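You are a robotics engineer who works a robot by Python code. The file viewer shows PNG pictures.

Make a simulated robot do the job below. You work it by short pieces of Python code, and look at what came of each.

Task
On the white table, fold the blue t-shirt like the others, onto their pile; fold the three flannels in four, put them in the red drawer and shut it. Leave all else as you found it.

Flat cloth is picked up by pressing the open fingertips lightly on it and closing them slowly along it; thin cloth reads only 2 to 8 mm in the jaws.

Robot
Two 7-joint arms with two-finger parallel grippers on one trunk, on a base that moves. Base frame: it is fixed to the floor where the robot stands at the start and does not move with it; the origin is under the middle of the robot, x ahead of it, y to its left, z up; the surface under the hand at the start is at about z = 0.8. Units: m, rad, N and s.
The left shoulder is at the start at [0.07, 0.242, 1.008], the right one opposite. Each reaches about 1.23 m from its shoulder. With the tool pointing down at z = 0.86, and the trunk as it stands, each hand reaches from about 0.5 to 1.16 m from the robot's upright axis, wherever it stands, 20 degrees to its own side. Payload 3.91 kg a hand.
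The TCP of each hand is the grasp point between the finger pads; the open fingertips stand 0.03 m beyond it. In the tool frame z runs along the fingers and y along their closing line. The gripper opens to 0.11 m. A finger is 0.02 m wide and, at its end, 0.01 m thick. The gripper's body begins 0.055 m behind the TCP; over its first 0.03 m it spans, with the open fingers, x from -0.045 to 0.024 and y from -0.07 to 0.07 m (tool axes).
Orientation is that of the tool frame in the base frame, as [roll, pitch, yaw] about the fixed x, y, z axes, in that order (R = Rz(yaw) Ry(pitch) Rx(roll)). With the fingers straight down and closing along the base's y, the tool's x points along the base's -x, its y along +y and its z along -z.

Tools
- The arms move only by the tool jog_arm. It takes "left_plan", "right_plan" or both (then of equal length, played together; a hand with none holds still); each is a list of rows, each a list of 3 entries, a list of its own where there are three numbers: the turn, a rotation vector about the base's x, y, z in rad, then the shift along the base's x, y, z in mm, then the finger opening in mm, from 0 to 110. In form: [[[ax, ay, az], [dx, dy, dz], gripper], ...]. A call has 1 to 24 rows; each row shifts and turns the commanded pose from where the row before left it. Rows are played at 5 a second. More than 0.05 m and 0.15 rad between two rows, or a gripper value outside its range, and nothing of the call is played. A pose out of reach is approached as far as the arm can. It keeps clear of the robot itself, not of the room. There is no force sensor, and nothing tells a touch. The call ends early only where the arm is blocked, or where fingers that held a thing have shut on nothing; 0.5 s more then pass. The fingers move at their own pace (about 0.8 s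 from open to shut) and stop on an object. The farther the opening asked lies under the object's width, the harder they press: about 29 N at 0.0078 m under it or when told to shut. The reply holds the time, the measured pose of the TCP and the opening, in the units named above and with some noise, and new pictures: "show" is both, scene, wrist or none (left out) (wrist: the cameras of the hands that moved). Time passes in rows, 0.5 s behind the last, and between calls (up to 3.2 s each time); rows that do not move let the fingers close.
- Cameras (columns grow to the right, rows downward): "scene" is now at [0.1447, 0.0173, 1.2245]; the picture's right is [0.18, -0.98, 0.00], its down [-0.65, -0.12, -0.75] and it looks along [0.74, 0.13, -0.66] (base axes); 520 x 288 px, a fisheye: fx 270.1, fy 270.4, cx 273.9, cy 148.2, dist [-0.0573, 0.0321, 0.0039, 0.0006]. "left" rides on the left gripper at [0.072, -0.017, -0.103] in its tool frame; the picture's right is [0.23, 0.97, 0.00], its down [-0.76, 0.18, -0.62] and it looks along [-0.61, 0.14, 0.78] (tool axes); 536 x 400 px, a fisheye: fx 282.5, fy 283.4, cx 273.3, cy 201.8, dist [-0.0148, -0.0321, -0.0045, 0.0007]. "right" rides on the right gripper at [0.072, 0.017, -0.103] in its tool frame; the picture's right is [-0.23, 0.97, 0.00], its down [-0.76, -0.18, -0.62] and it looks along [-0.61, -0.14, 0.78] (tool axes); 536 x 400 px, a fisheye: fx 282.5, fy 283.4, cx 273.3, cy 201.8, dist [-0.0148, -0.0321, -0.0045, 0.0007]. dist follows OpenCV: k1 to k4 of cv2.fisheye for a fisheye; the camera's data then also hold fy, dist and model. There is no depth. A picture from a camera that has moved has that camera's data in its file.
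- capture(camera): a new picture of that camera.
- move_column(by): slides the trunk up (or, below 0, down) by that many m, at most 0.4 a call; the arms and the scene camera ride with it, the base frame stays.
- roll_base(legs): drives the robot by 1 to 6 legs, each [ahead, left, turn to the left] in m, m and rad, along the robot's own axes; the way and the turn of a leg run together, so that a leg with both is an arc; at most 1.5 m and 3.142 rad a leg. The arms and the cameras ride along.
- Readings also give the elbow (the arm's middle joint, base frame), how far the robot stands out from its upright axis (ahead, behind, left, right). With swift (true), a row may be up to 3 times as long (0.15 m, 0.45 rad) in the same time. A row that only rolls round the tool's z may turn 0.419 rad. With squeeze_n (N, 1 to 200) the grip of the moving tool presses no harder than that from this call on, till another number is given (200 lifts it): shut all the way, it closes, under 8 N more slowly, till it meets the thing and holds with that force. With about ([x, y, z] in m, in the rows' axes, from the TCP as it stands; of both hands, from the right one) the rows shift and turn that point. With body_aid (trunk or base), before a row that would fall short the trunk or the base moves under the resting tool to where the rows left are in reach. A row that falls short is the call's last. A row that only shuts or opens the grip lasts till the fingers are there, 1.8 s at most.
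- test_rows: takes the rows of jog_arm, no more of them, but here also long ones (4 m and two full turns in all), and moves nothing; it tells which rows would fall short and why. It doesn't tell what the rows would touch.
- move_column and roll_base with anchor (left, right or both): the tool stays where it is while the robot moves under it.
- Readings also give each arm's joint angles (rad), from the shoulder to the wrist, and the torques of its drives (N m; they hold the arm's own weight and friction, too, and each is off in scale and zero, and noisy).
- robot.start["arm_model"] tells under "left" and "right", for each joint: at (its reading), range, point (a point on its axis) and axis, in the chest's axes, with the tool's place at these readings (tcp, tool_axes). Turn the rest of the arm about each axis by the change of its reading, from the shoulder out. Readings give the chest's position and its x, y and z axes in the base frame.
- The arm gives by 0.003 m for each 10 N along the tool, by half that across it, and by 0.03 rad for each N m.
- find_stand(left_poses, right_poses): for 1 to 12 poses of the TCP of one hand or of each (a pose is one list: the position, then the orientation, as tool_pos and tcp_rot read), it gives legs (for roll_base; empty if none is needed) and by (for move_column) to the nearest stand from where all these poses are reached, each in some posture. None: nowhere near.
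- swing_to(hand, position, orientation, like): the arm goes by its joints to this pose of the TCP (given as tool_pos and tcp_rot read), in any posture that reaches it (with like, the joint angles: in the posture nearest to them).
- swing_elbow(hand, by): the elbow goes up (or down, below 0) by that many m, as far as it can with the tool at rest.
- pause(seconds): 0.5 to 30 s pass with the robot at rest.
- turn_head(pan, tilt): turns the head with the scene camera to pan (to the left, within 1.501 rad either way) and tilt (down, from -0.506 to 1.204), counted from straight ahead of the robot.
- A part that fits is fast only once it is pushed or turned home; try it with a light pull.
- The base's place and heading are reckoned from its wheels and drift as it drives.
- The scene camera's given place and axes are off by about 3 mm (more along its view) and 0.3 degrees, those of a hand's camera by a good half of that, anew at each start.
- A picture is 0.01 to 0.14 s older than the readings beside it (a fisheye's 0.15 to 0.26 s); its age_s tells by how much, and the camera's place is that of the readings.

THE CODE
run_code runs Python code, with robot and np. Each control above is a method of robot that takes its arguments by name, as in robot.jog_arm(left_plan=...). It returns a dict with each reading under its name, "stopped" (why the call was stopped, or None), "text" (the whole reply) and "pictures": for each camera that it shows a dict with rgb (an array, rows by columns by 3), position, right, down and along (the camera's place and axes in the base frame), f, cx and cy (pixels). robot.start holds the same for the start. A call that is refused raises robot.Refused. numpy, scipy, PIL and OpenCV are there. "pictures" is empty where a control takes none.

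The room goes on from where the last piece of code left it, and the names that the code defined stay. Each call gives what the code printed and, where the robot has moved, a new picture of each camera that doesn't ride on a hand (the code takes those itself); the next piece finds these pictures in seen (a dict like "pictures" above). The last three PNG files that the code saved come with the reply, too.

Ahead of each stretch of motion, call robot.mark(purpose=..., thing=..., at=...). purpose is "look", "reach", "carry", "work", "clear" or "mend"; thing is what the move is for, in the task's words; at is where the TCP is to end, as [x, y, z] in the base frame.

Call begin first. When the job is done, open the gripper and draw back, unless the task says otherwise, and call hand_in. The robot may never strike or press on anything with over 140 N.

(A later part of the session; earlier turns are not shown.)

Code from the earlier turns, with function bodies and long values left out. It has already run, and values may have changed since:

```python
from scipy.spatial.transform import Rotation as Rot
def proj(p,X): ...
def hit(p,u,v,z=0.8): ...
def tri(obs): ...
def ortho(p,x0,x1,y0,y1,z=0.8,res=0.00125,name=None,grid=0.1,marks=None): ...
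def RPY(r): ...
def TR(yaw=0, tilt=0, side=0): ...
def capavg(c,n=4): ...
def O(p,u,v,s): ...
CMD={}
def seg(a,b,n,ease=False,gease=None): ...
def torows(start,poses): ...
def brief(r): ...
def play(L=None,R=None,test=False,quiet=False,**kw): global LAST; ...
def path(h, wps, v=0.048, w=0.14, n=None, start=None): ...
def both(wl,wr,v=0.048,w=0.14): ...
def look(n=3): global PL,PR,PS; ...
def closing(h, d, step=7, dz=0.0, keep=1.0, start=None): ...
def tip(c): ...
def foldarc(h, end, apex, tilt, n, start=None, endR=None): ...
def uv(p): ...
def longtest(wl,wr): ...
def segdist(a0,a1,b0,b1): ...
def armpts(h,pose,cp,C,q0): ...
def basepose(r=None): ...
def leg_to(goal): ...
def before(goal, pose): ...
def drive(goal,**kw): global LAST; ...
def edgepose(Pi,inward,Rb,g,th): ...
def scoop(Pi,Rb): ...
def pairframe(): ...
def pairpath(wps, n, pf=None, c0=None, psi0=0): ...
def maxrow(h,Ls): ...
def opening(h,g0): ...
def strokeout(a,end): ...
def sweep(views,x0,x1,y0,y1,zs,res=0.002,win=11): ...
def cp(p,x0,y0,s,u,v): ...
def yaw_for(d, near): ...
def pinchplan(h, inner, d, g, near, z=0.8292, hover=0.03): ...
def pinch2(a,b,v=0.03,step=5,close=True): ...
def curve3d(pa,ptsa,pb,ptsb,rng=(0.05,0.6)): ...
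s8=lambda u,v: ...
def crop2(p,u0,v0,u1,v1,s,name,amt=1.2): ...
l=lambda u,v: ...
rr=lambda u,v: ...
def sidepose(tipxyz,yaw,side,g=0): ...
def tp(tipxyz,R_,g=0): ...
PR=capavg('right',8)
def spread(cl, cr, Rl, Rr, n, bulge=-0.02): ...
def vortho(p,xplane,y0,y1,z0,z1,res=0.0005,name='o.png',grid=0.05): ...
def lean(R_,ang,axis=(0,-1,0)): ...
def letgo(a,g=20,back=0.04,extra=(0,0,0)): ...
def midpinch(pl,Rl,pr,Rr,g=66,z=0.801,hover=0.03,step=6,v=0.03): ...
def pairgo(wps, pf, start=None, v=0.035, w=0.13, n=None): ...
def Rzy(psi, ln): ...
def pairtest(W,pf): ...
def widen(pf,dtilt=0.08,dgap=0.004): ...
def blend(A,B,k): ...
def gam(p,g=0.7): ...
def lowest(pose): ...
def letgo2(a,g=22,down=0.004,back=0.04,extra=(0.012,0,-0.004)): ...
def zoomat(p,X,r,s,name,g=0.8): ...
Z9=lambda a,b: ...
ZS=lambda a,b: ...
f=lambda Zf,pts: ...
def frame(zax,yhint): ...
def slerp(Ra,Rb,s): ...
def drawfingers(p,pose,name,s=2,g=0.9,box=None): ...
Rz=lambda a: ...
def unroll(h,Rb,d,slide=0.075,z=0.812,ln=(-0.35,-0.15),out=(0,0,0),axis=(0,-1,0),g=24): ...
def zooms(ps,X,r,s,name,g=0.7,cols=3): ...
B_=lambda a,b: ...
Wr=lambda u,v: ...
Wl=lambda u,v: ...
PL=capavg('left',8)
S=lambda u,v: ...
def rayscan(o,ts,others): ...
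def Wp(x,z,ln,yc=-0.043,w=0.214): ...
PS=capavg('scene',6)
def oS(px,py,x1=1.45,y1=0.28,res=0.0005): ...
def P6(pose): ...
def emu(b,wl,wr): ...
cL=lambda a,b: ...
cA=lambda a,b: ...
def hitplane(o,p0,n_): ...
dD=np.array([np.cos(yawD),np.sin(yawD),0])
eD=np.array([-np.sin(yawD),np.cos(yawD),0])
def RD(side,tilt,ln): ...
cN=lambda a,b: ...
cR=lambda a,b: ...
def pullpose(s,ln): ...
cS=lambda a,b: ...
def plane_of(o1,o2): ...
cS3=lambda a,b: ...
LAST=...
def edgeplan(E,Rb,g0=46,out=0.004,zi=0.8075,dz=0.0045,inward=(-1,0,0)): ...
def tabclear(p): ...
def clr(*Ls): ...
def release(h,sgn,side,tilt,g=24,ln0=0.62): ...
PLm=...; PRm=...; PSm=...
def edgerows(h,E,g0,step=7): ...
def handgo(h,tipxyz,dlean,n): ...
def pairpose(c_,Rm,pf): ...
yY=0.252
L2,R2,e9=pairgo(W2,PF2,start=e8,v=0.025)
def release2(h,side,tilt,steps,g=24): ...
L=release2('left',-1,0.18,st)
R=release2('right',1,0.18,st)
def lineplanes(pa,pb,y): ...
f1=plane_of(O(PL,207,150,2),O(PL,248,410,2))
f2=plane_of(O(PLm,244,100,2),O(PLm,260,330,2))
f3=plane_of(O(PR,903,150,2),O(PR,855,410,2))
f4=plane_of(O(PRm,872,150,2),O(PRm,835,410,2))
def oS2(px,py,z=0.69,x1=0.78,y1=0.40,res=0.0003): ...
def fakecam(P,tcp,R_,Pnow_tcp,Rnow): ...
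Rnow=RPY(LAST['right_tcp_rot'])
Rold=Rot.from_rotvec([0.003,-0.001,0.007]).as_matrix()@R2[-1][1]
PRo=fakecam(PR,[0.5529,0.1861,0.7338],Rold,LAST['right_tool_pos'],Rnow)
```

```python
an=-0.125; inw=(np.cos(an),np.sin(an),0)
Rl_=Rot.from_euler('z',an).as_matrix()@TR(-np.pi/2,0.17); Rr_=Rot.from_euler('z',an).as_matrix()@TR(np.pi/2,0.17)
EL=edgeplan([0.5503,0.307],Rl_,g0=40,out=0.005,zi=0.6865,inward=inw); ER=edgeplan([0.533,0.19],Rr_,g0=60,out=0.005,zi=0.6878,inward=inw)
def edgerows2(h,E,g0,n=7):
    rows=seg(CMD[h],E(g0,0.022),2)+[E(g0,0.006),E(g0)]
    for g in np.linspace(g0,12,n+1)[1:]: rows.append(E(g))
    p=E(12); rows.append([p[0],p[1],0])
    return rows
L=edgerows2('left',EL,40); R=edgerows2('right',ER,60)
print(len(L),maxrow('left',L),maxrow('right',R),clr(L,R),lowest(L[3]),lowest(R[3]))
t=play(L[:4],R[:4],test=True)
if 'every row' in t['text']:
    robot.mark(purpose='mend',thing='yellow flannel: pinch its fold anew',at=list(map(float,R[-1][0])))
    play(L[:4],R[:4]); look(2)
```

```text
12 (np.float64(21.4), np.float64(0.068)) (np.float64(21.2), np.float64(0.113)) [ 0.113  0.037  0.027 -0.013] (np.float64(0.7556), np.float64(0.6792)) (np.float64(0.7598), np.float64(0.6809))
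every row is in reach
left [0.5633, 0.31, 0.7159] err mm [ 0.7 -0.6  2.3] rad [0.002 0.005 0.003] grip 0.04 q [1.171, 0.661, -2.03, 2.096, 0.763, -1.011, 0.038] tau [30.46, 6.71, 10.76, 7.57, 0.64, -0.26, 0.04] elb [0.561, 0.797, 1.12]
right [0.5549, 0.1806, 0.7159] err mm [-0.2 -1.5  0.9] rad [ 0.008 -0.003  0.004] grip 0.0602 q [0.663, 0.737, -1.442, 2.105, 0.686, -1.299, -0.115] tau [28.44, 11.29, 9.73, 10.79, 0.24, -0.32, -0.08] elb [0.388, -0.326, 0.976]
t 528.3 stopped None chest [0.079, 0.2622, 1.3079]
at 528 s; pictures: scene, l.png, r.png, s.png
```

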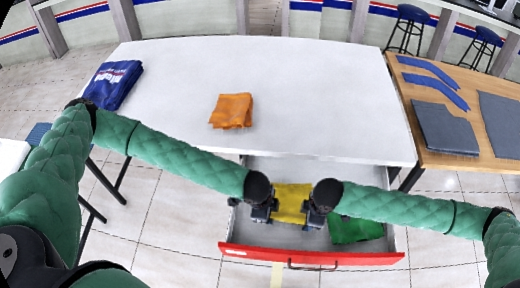

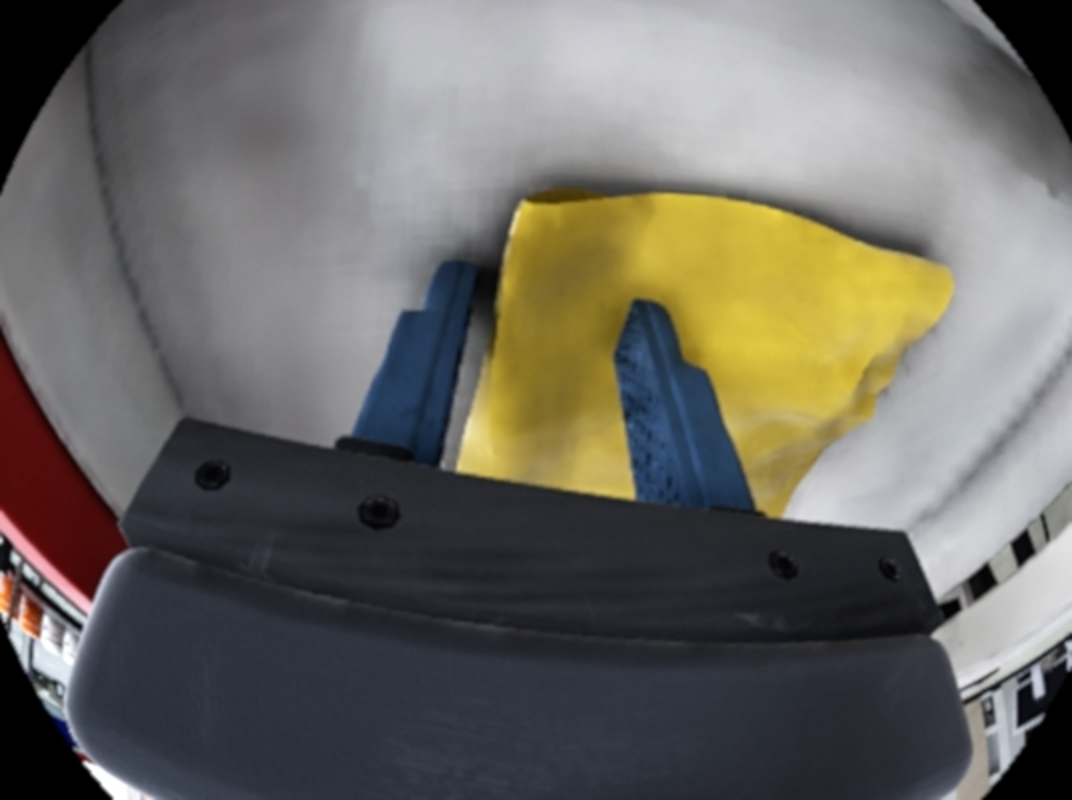

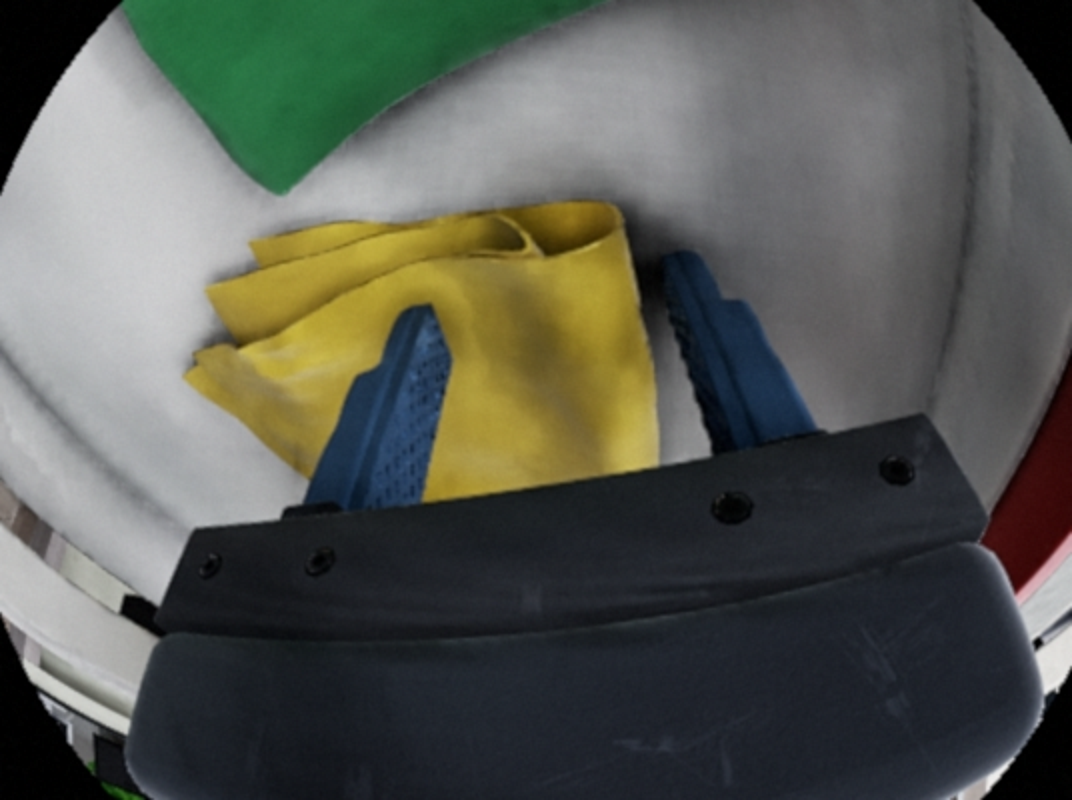

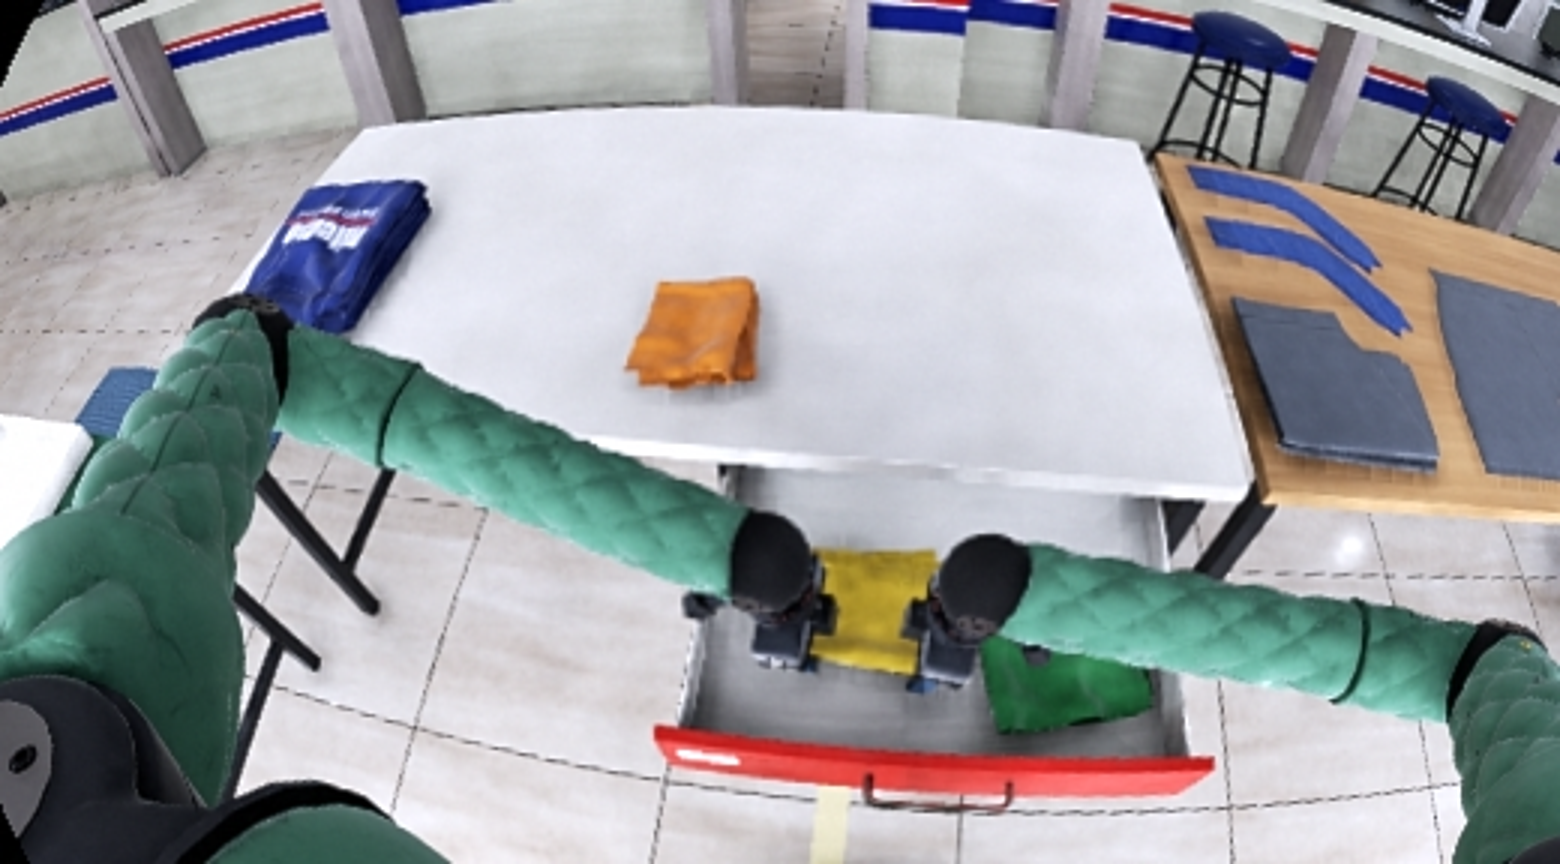

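```python
play(L[4:],R[4:]); look(3); ortho(PS,0.50,0.78,0.08,0.40,z=0.69,res=0.0003,name='s.png',grid=0.05)
```

```text
left [0.5685, 0.3099, 0.716] err mm [-1.   0.2  4. ] rad [ 0.005  0.003 -0.001] grip 0.0084 q [1.114, 0.681, -2.026, 2.136, 0.415, -1.072, 0.164] tau [28.87, 6.95, 10.42, 5.54, 0.09, 0.06, 0.14] elb [0.545, 0.805, 1.098]
right [0.5696, 0.1787, 0.7157] err mm [-1.1 -1.4  2.4] rad [0.002 0.001 0.007] grip 0.0068 q [0.628, 0.738, -1.47, 2.135, 0.347, -1.29, -0.047] tau [29.65, 12.44, 10.49, 9.08, -0.19, -0.06, -0.25] elb [0.375, -0.326, 0.966]
t 534.8 stopped None chest [0.0765, 0.2624, 1.307]
at 535 s; pictures: scene, l.png, r.png, s.png
```

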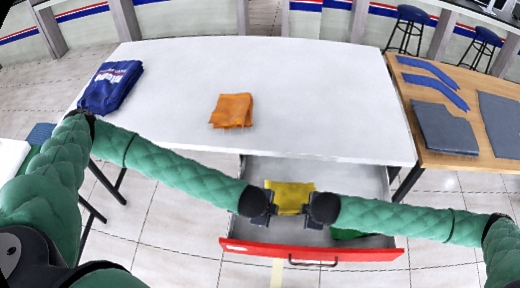

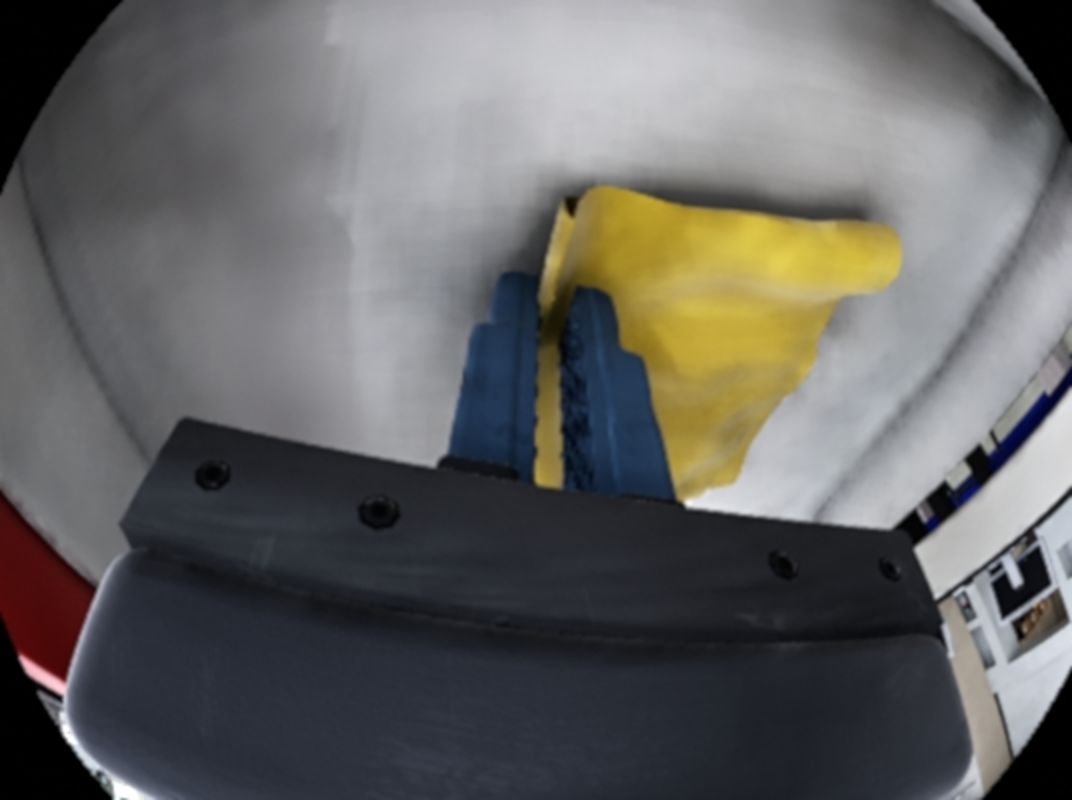

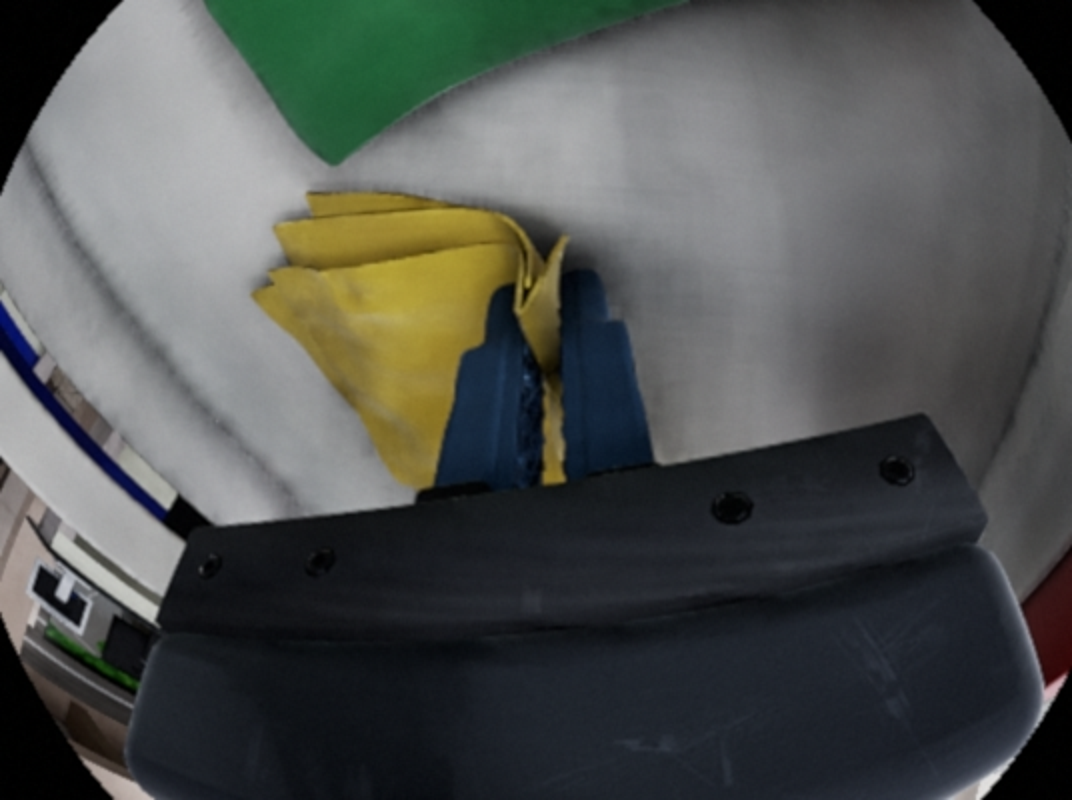

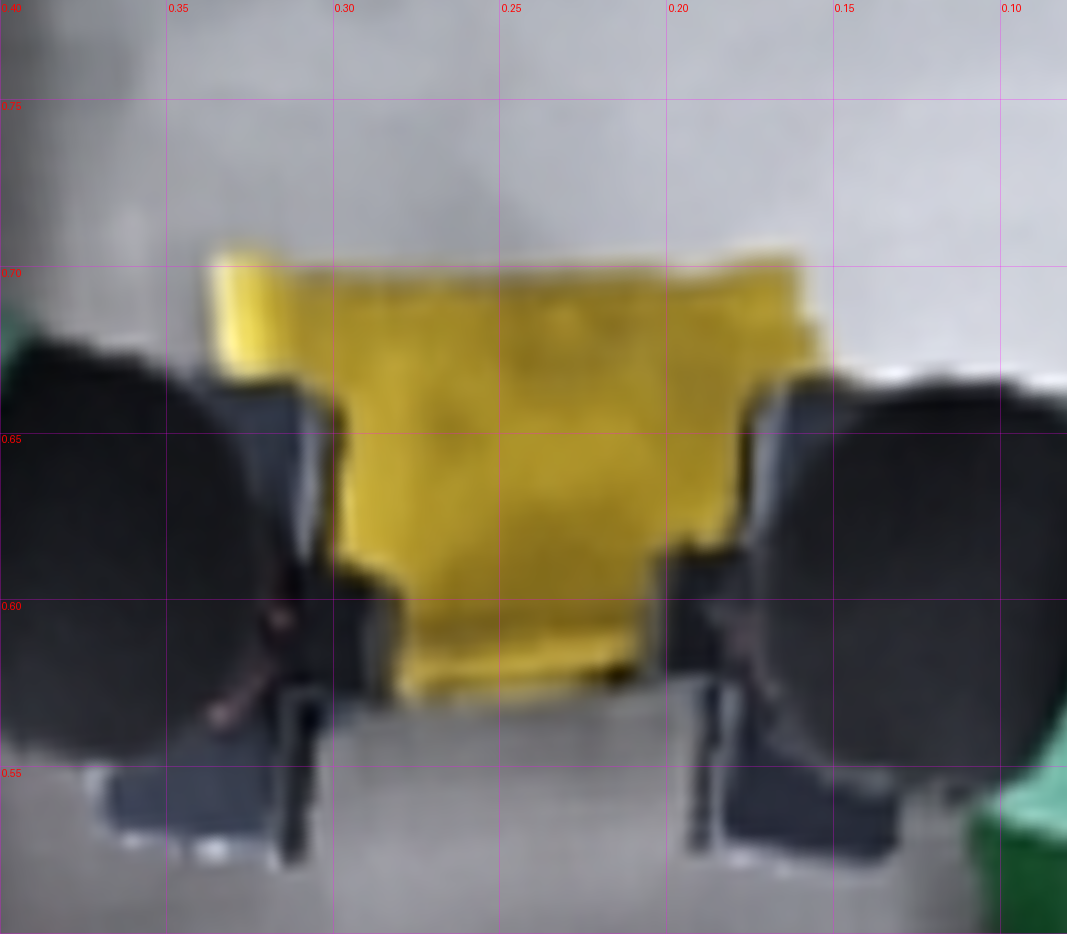

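```python
PR=capavg('right',6)
crop2(gam(PR,0.7),230,90,310,200,10,'r.png'); crop2(gam(PL,0.8),250,85,330,185,10,'l.png')
for nm,(u,v),z in [('top',(250,295),0.6835),('2nd',(268,272),0.683),('3rd',(273,227),0.6844),('bottom',(307,193),0.6806)]: print(nm,hit(*O(PR,u,v,2),z=z).round(3))
crop2(gam(PS,0.8),205,225,415,280,7,'s.png')
print(hit(*O(PSm,312,254.5,1),z=0.775).round(4))
```

```text
top [0.704 0.162 0.684]
2nd [0.684 0.155 0.683]
3rd [0.664 0.138 0.684]
bottom [0.645 0.132 0.681]
[0.4128 0.1723 0.775 ]
at 535 s; pictures: r.png, l.png, s.png
```

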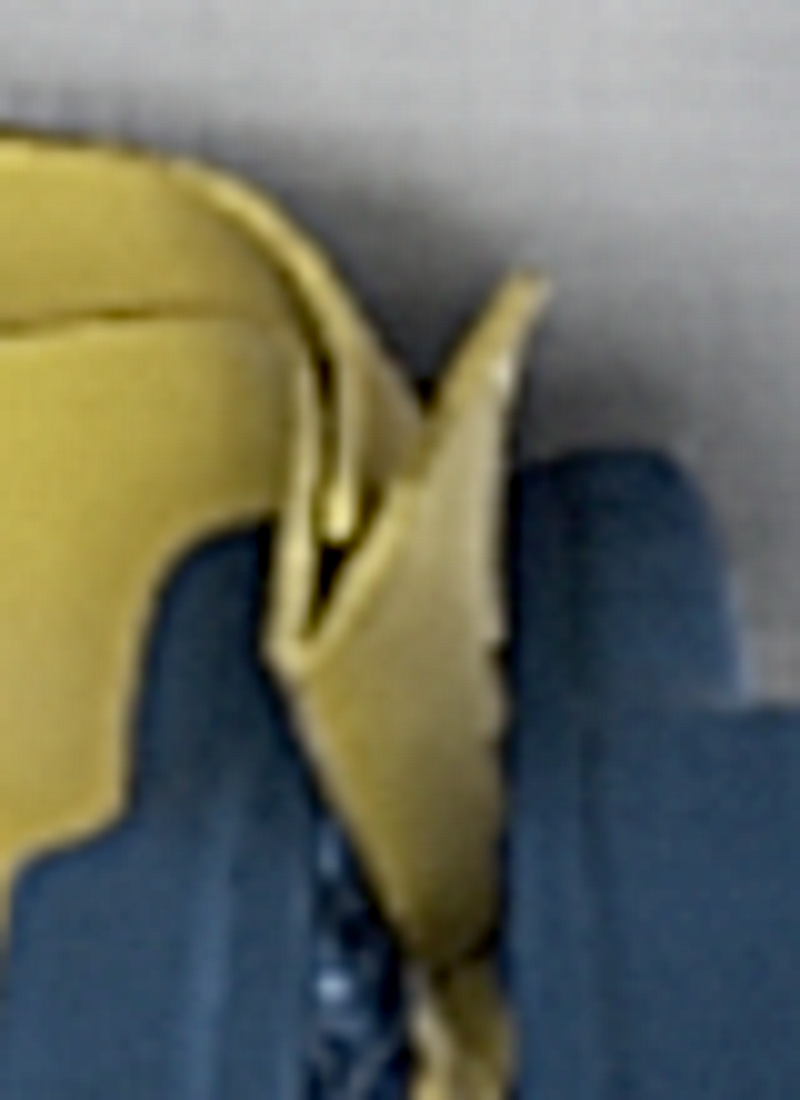

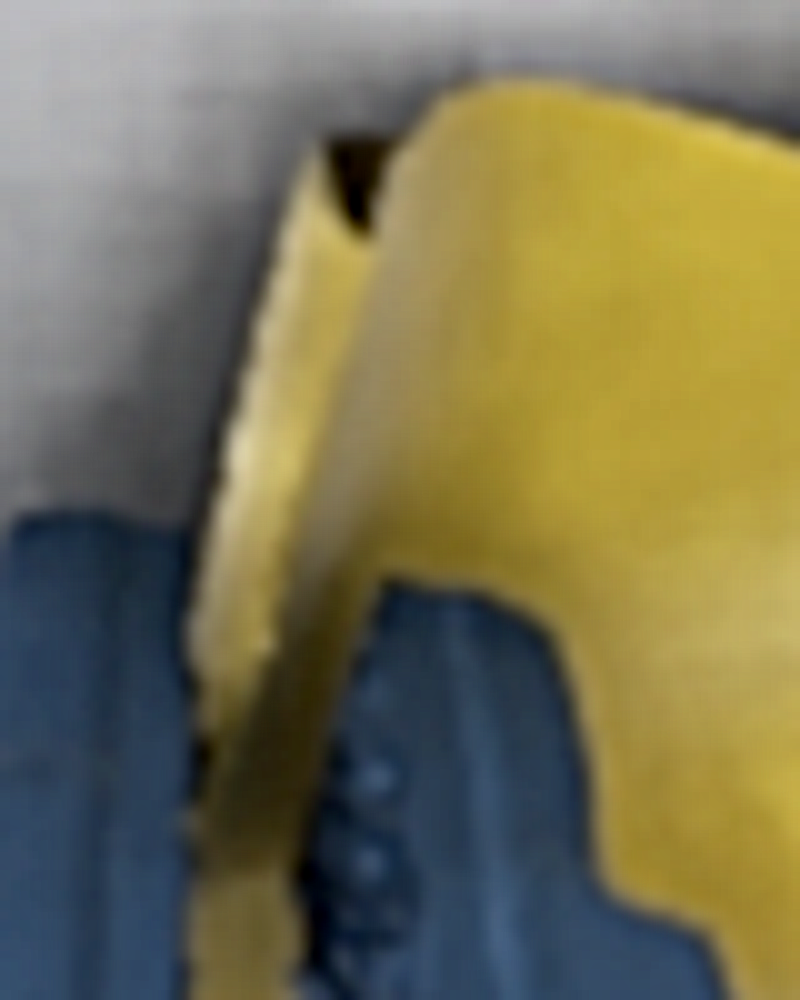

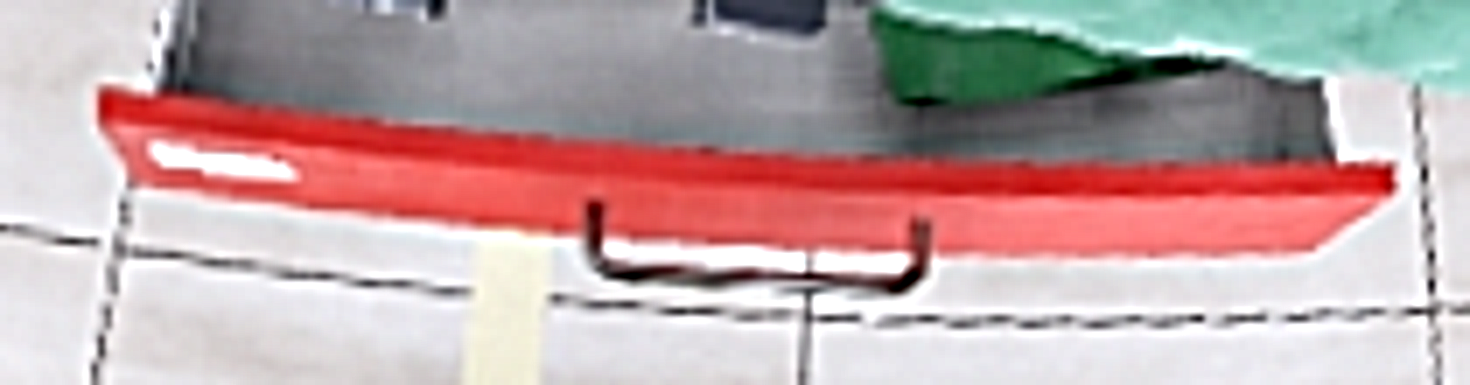

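```python
PF=pairframe(); PF2=widen(PF,dtilt=0.03,dgap=0.005); cen=PF[0]; print(cen,tip(CMD['left']),tip(CMD['right']))
Wl=[([0.60,0.25,0.745],Rzy(0.03,-0.05)),([0.665,0.252,0.80],Rzy(0.04,-0.2)),([0.70,0.252,0.825],Rzy(0.04,-0.3))]
L1,R1,e1=pairgo(Wl,PF,v=0.028); L2,R2,e2=pairgo(Wl,PF2,v=0.028)
L=blend(L1,L2,4); R=blend(R1,R2,4)
print(len(L),clr(L,R))
t=play(L,R,test=True)
if 'every row' in t['text']:
    robot.mark(purpose='mend',thing='yellow flannel: level its halves',at=list(map(float,R[-1][0])))
    play(L,R)
```

```text
[0.58024832 0.24364992 0.6849    ] [0.57897634 0.30339667 0.68425   ] [0.5815203  0.18390318 0.68555   ]
8 [0.044 0.047 0.045 0.009]
every row is in reach
left [0.6798, 0.3205, 0.8473] err mm [ 0.8 -0.4  0.7] rad [ 0.002  0.    -0.003] grip 0.0048 q [1.264, 0.752, -1.941, 2.211, 0.3, -1.138, 0.168] tau [33.13, 8.14, 13.83, 6.93, 0.14, -1.03, 0.1] elb [0.552, 0.835, 1.168]
right [0.6856, 0.1842, 0.8505] err mm [ 0.4 -0.6  0.5] rad [0.    0.003 0.006] grip 0.004 q [0.785, 0.742, -1.384, 2.19, 0.276, -1.29, -0.108] tau [35.97, 13.78, 14.16, 10.85, -0.82, -0.7, -0.2] elb [0.426, -0.33, 1.013]
t 536.9 stopped None chest [0.0804, 0.2625, 1.3065]
at 537 s; pictures: scene
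```

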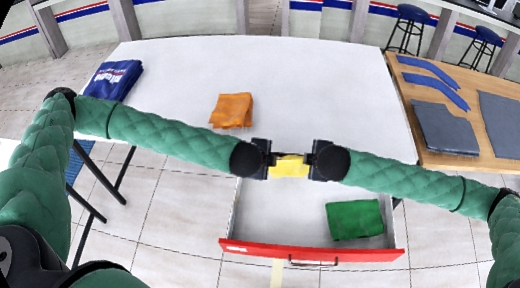

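```python
look(3); crop2(gam(PR,0.9),220,0,420,240,4,'r.png')
```

```text
at 539 s; pictures: l.png, s.png, r.png
```

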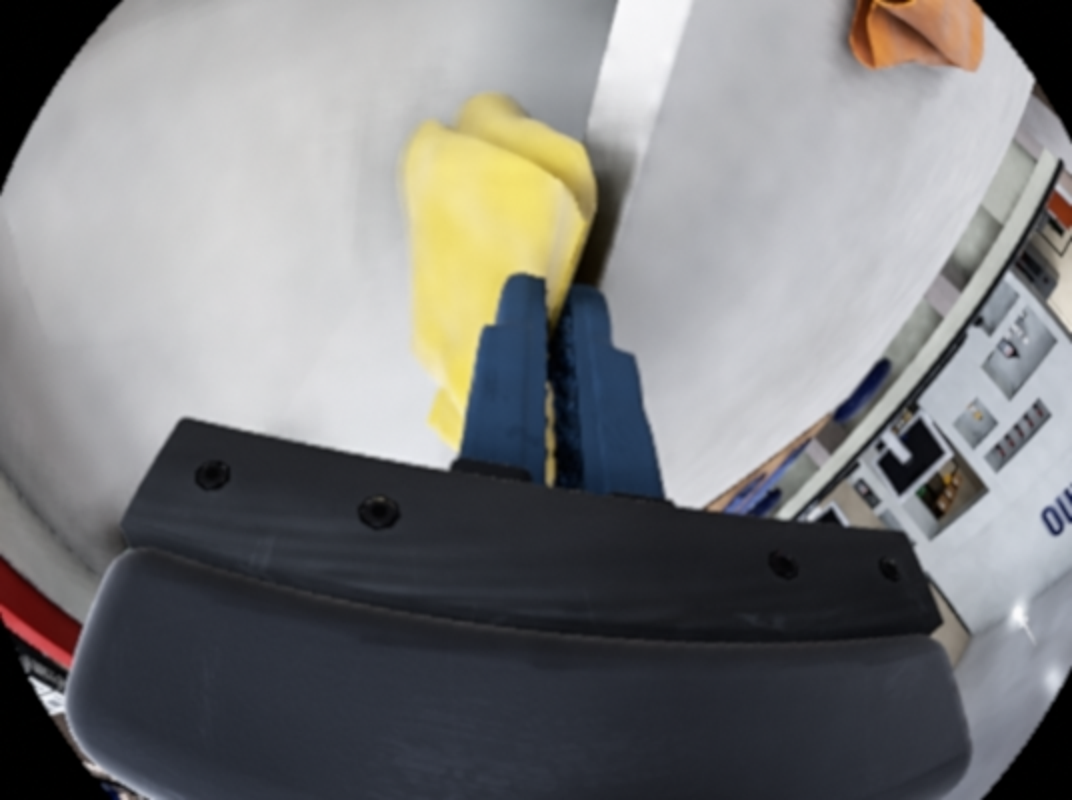

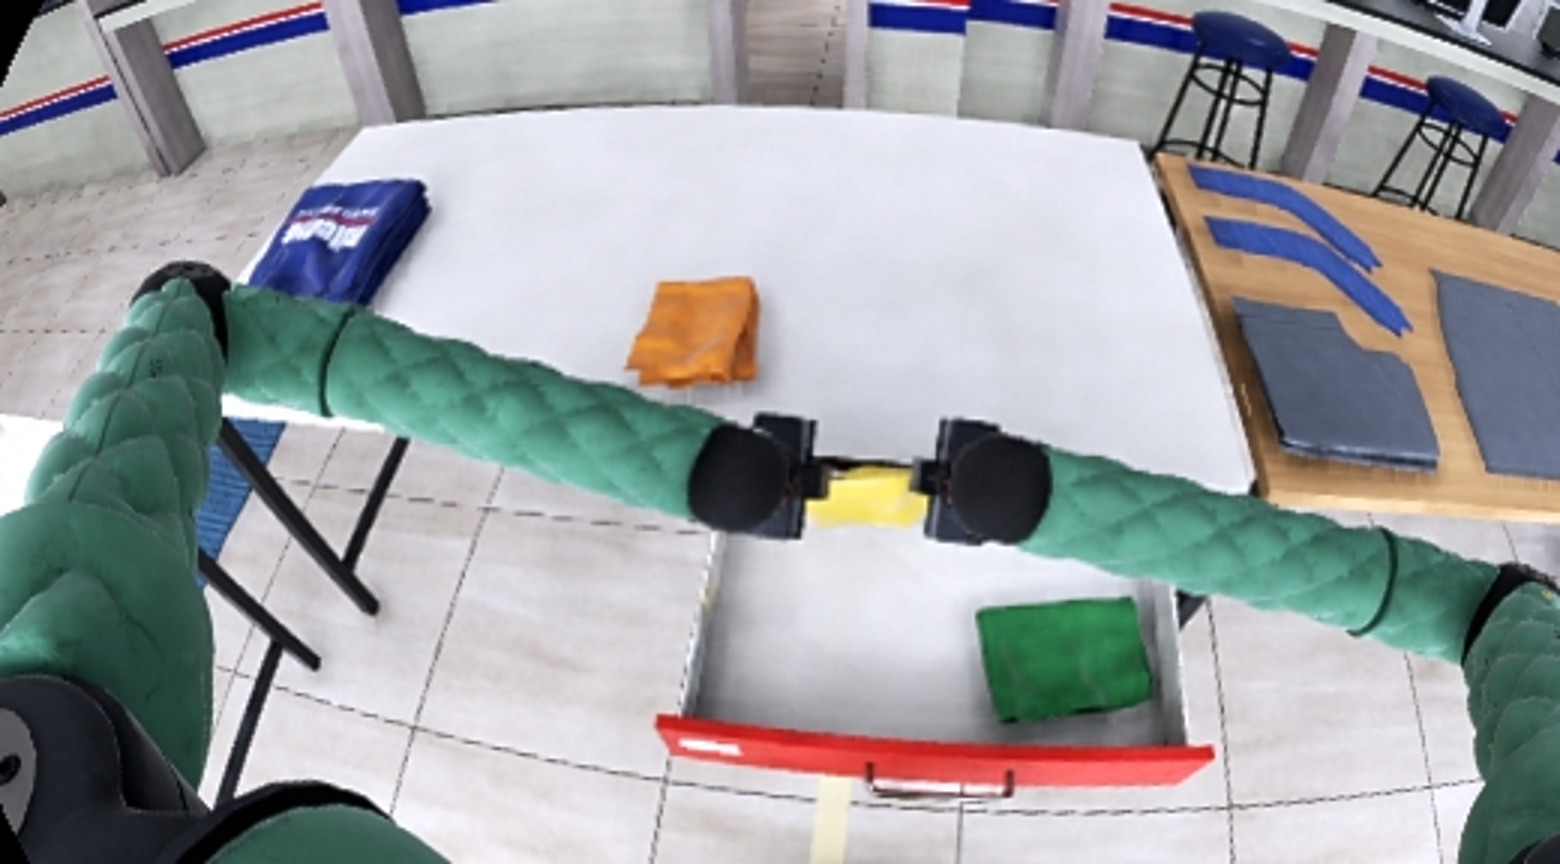

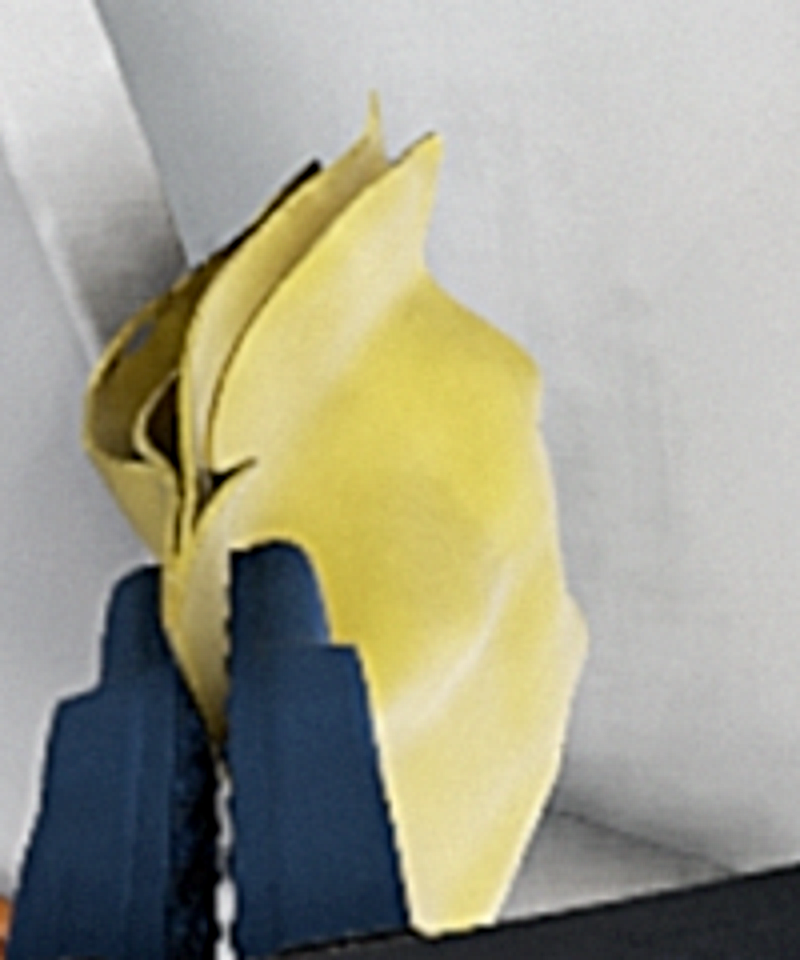

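```python
SOPEN=0.313
def tabclear(p):
    P_,R_,g=p; pts=np.array([[x,y,z] for x in (-0.045,0.024) for y in (-0.07,0.07) for z in np.linspace(-0.055,-0.105,6)]+[[0.045*np.cos(a),0.045*np.sin(a),z] for a in np.linspace(0,6.28,12) for z in np.linspace(-0.105,-0.22,8)]+[[x,y,z] for x in (0.06,0.1) for y in (-0.04,0.04) for z in (-0.09,-0.125)]+[[x,s*(g/2000+t),z] for x in (-0.01,0.01) for s in (-1,1) for z,t in [(0.03,0.01),(0.0,0.02),(-0.03,0.022)]])
    W=P_+pts@R_.T; u=(W-np.array([0.743,0.16,0]))@dD; v=(W-np.array([0.743,0.16,0]))@eD+0.16
    def boxd(u0,u1,z0,z1,v0=-9,v1=9):
        d=np.stack([np.maximum(u0-u,u-u1),np.maximum(z0-W[:,2],W[:,2]-z1),np.maximum(v0-v,v-v1)],1); return (np.linalg.norm(np.maximum(d,0),axis=1)+np.minimum(d.max(1),0)).min()
    return np.array([boxd(0,1,0.775,0.80),boxd(-0.011-SOPEN,0.009-SOPEN,0.665,0.776,-0.13,0.44),min(boxd(-SOPEN,0.1,0.68,0.738,-0.115,-0.097),boxd(-SOPEN,0.1,0.68,0.738,0.41,0.43)),W[:,2].min()-0.68])
W2=[([0.718,yY,0.80],Rzy(0.04,-0.38)),([0.665,yY,0.772],Rzy(0.04,-0.38)),([0.62,yY,0.738],Rzy(0.04,-0.3)),([0.578,yY,0.707],Rzy(0.04,-0.15))]
L2,R2,e9=pairgo(W2,PF2,start=e2,v=0.025); print(len(L2),clr(L2,R2))
t=play(L2,R2,test=True)
if 'every row' in t['text'] and clr(L2,R2).min()>0.004:
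    play(L2,R2); look(3); ortho(PS,0.50,0.78,0.08,0.40,z=0.69,res=0.0003,name='s.png',grid=0.05)
```

```text
10 [0.022 0.009 0.035 0.019]
every row is in reach
left [0.561, 0.32, 0.7313] err mm [ 0.5 -0.9 -0.2] rad [-0.002 -0.004  0.002] grip 0.0048 q [1.056, 0.724, -2.012, 2.201, 0.169, -1.15, 0.264] tau [29.31, 11.34, 11.14, 10.17, 0.45, -0.66, 0.04] elb [0.521, 0.825, 1.083]
right [0.5676, 0.184, 0.7333] err mm [ 0.5 -0.8 -0.7] rad [ 0.003 -0.004  0.003] grip 0.004 q [0.607, 0.756, -1.485, 2.185, 0.161, -1.251, -0.021] tau [30.12, 15.04, 10.31, 14.0, -0.41, -0.6, -0.16] elb [0.363, -0.333, 0.966]
t 541.0 stopped None chest [0.0785, 0.2622, 1.3071]
at 541 s; pictures: scene, l.png, r.png, s.png
```

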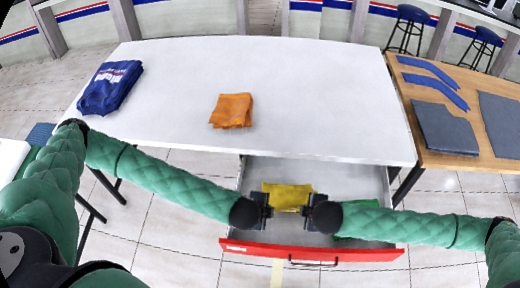

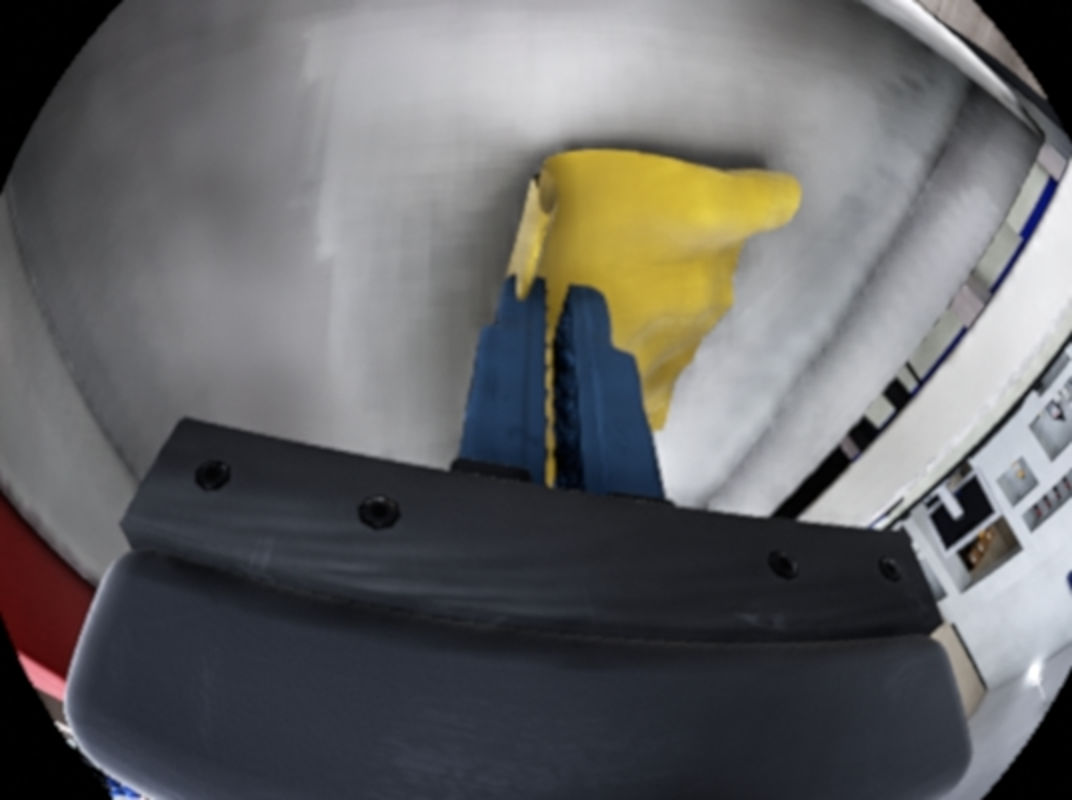

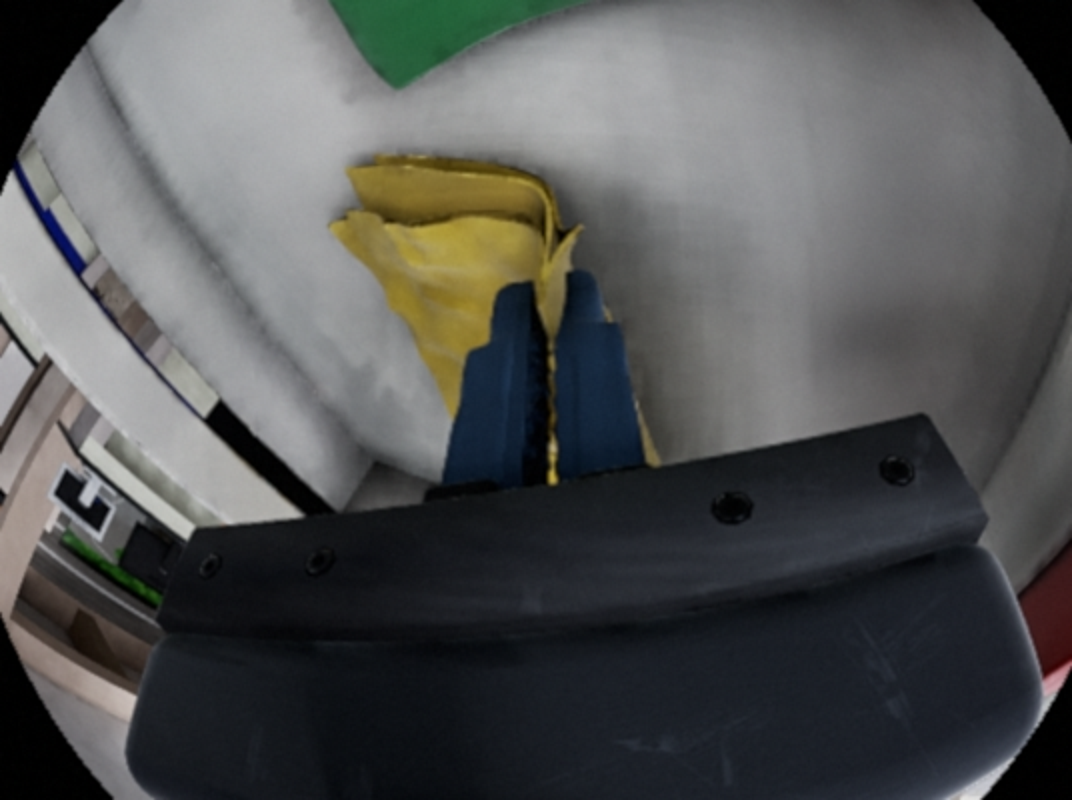

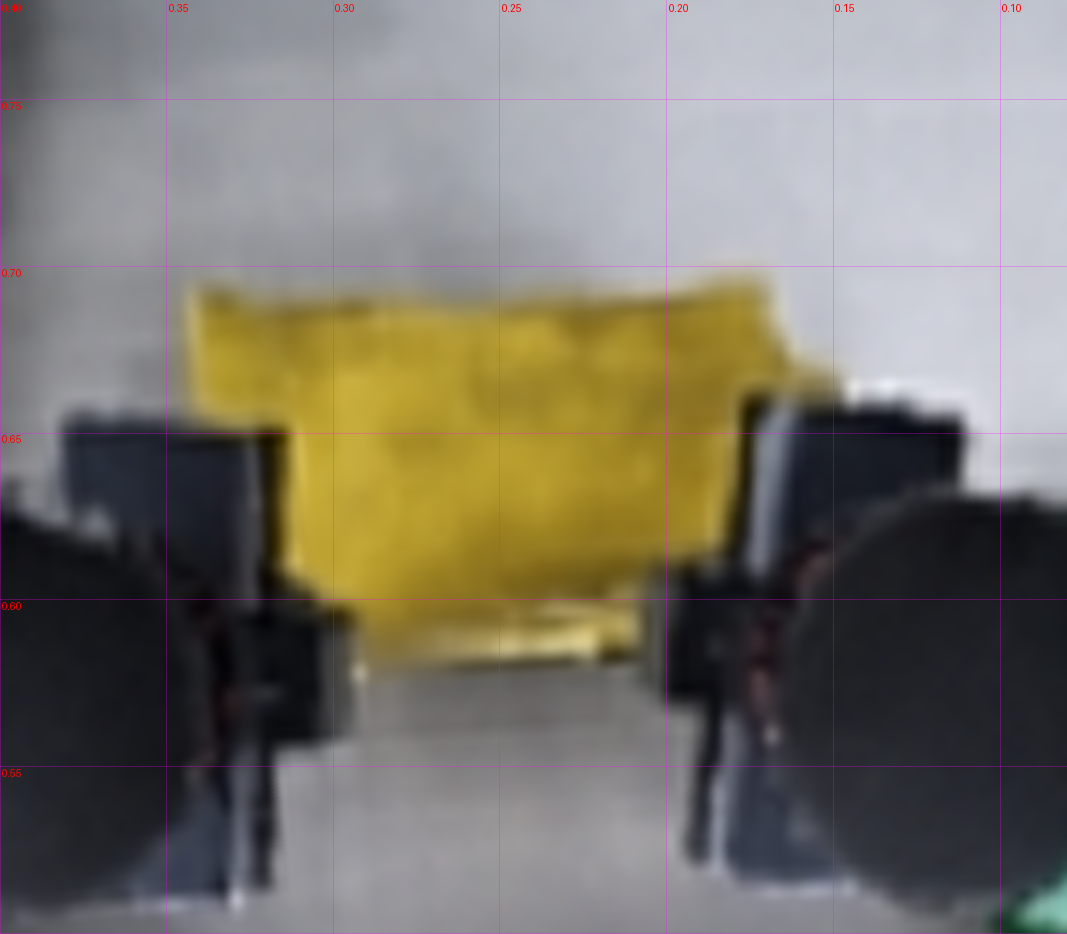

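```python
for nm,(u,v),z in [('top',(329,225),0.685),('2nd',(346,214),0.685),('3rd',(346,169),0.6844),('bottom',(376,157),0.6806)]: print(nm,hit(*O(PR,u,v,2),z=z).round(3))
st=[(-0.006,0.003,0.42,24),(-0.016,0.014,0.33,26),(-0.022,0.028,0.24,30),(-0.024,0.04,0.15,34)]
L=release2('left',-1,0.18,st); R=release2('right',1,0.18,st)
print(clr(L,R),maxrow('left',L))
t=play(L,R,test=True)
if 'every row' in t['text'] and clr(L,R).min()>0.004:
    robot.mark(purpose='clear',thing='yellow flannel',at=list(map(float,R[-1][0])))
    play(L,R); look(3); ortho(PS,0.50,0.78,0.08,0.40,z=0.69,res=0.0003,name='s.png',grid=0.05)
```

```text
top [0.687 0.17  0.685]
2nd [0.673 0.166 0.685]
3rd [0.66  0.148 0.684]
bottom [0.647 0.147 0.681]
[0.134 0.008 0.032 0.01 ] (np.float64(15.1), np.float64(0.1))
every row is in reach
left [0.5466, 0.3201, 0.775] err mm [ 0.5 -0.4  0.1] rad [-0.002  0.001  0.001] grip 0.0336 q [1.182, 0.73, -1.974, 2.236, 0.714, -1.112, 0.154] tau [31.29, 7.58, 13.44, 10.32, 0.36, -0.15, 0.12] elb [0.545, 0.826, 1.133]
right [0.5527, 0.1841, 0.7771] err mm [-0.4 -1.4 -0.3] rad [0.005 0.003 0.001] grip 0.034 q [0.716, 0.757, -1.435, 2.218, 0.679, -1.358, -0.147] tau [32.43, 11.16, 12.21, 12.72, -0.19, -0.21, 0.03] elb [0.4, -0.335, 0.996]
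t 543.0 stopped None chest [0.0797, 0.2621, 1.307]
at 543 s; pictures: scene, l.png, r.png, s.png
```

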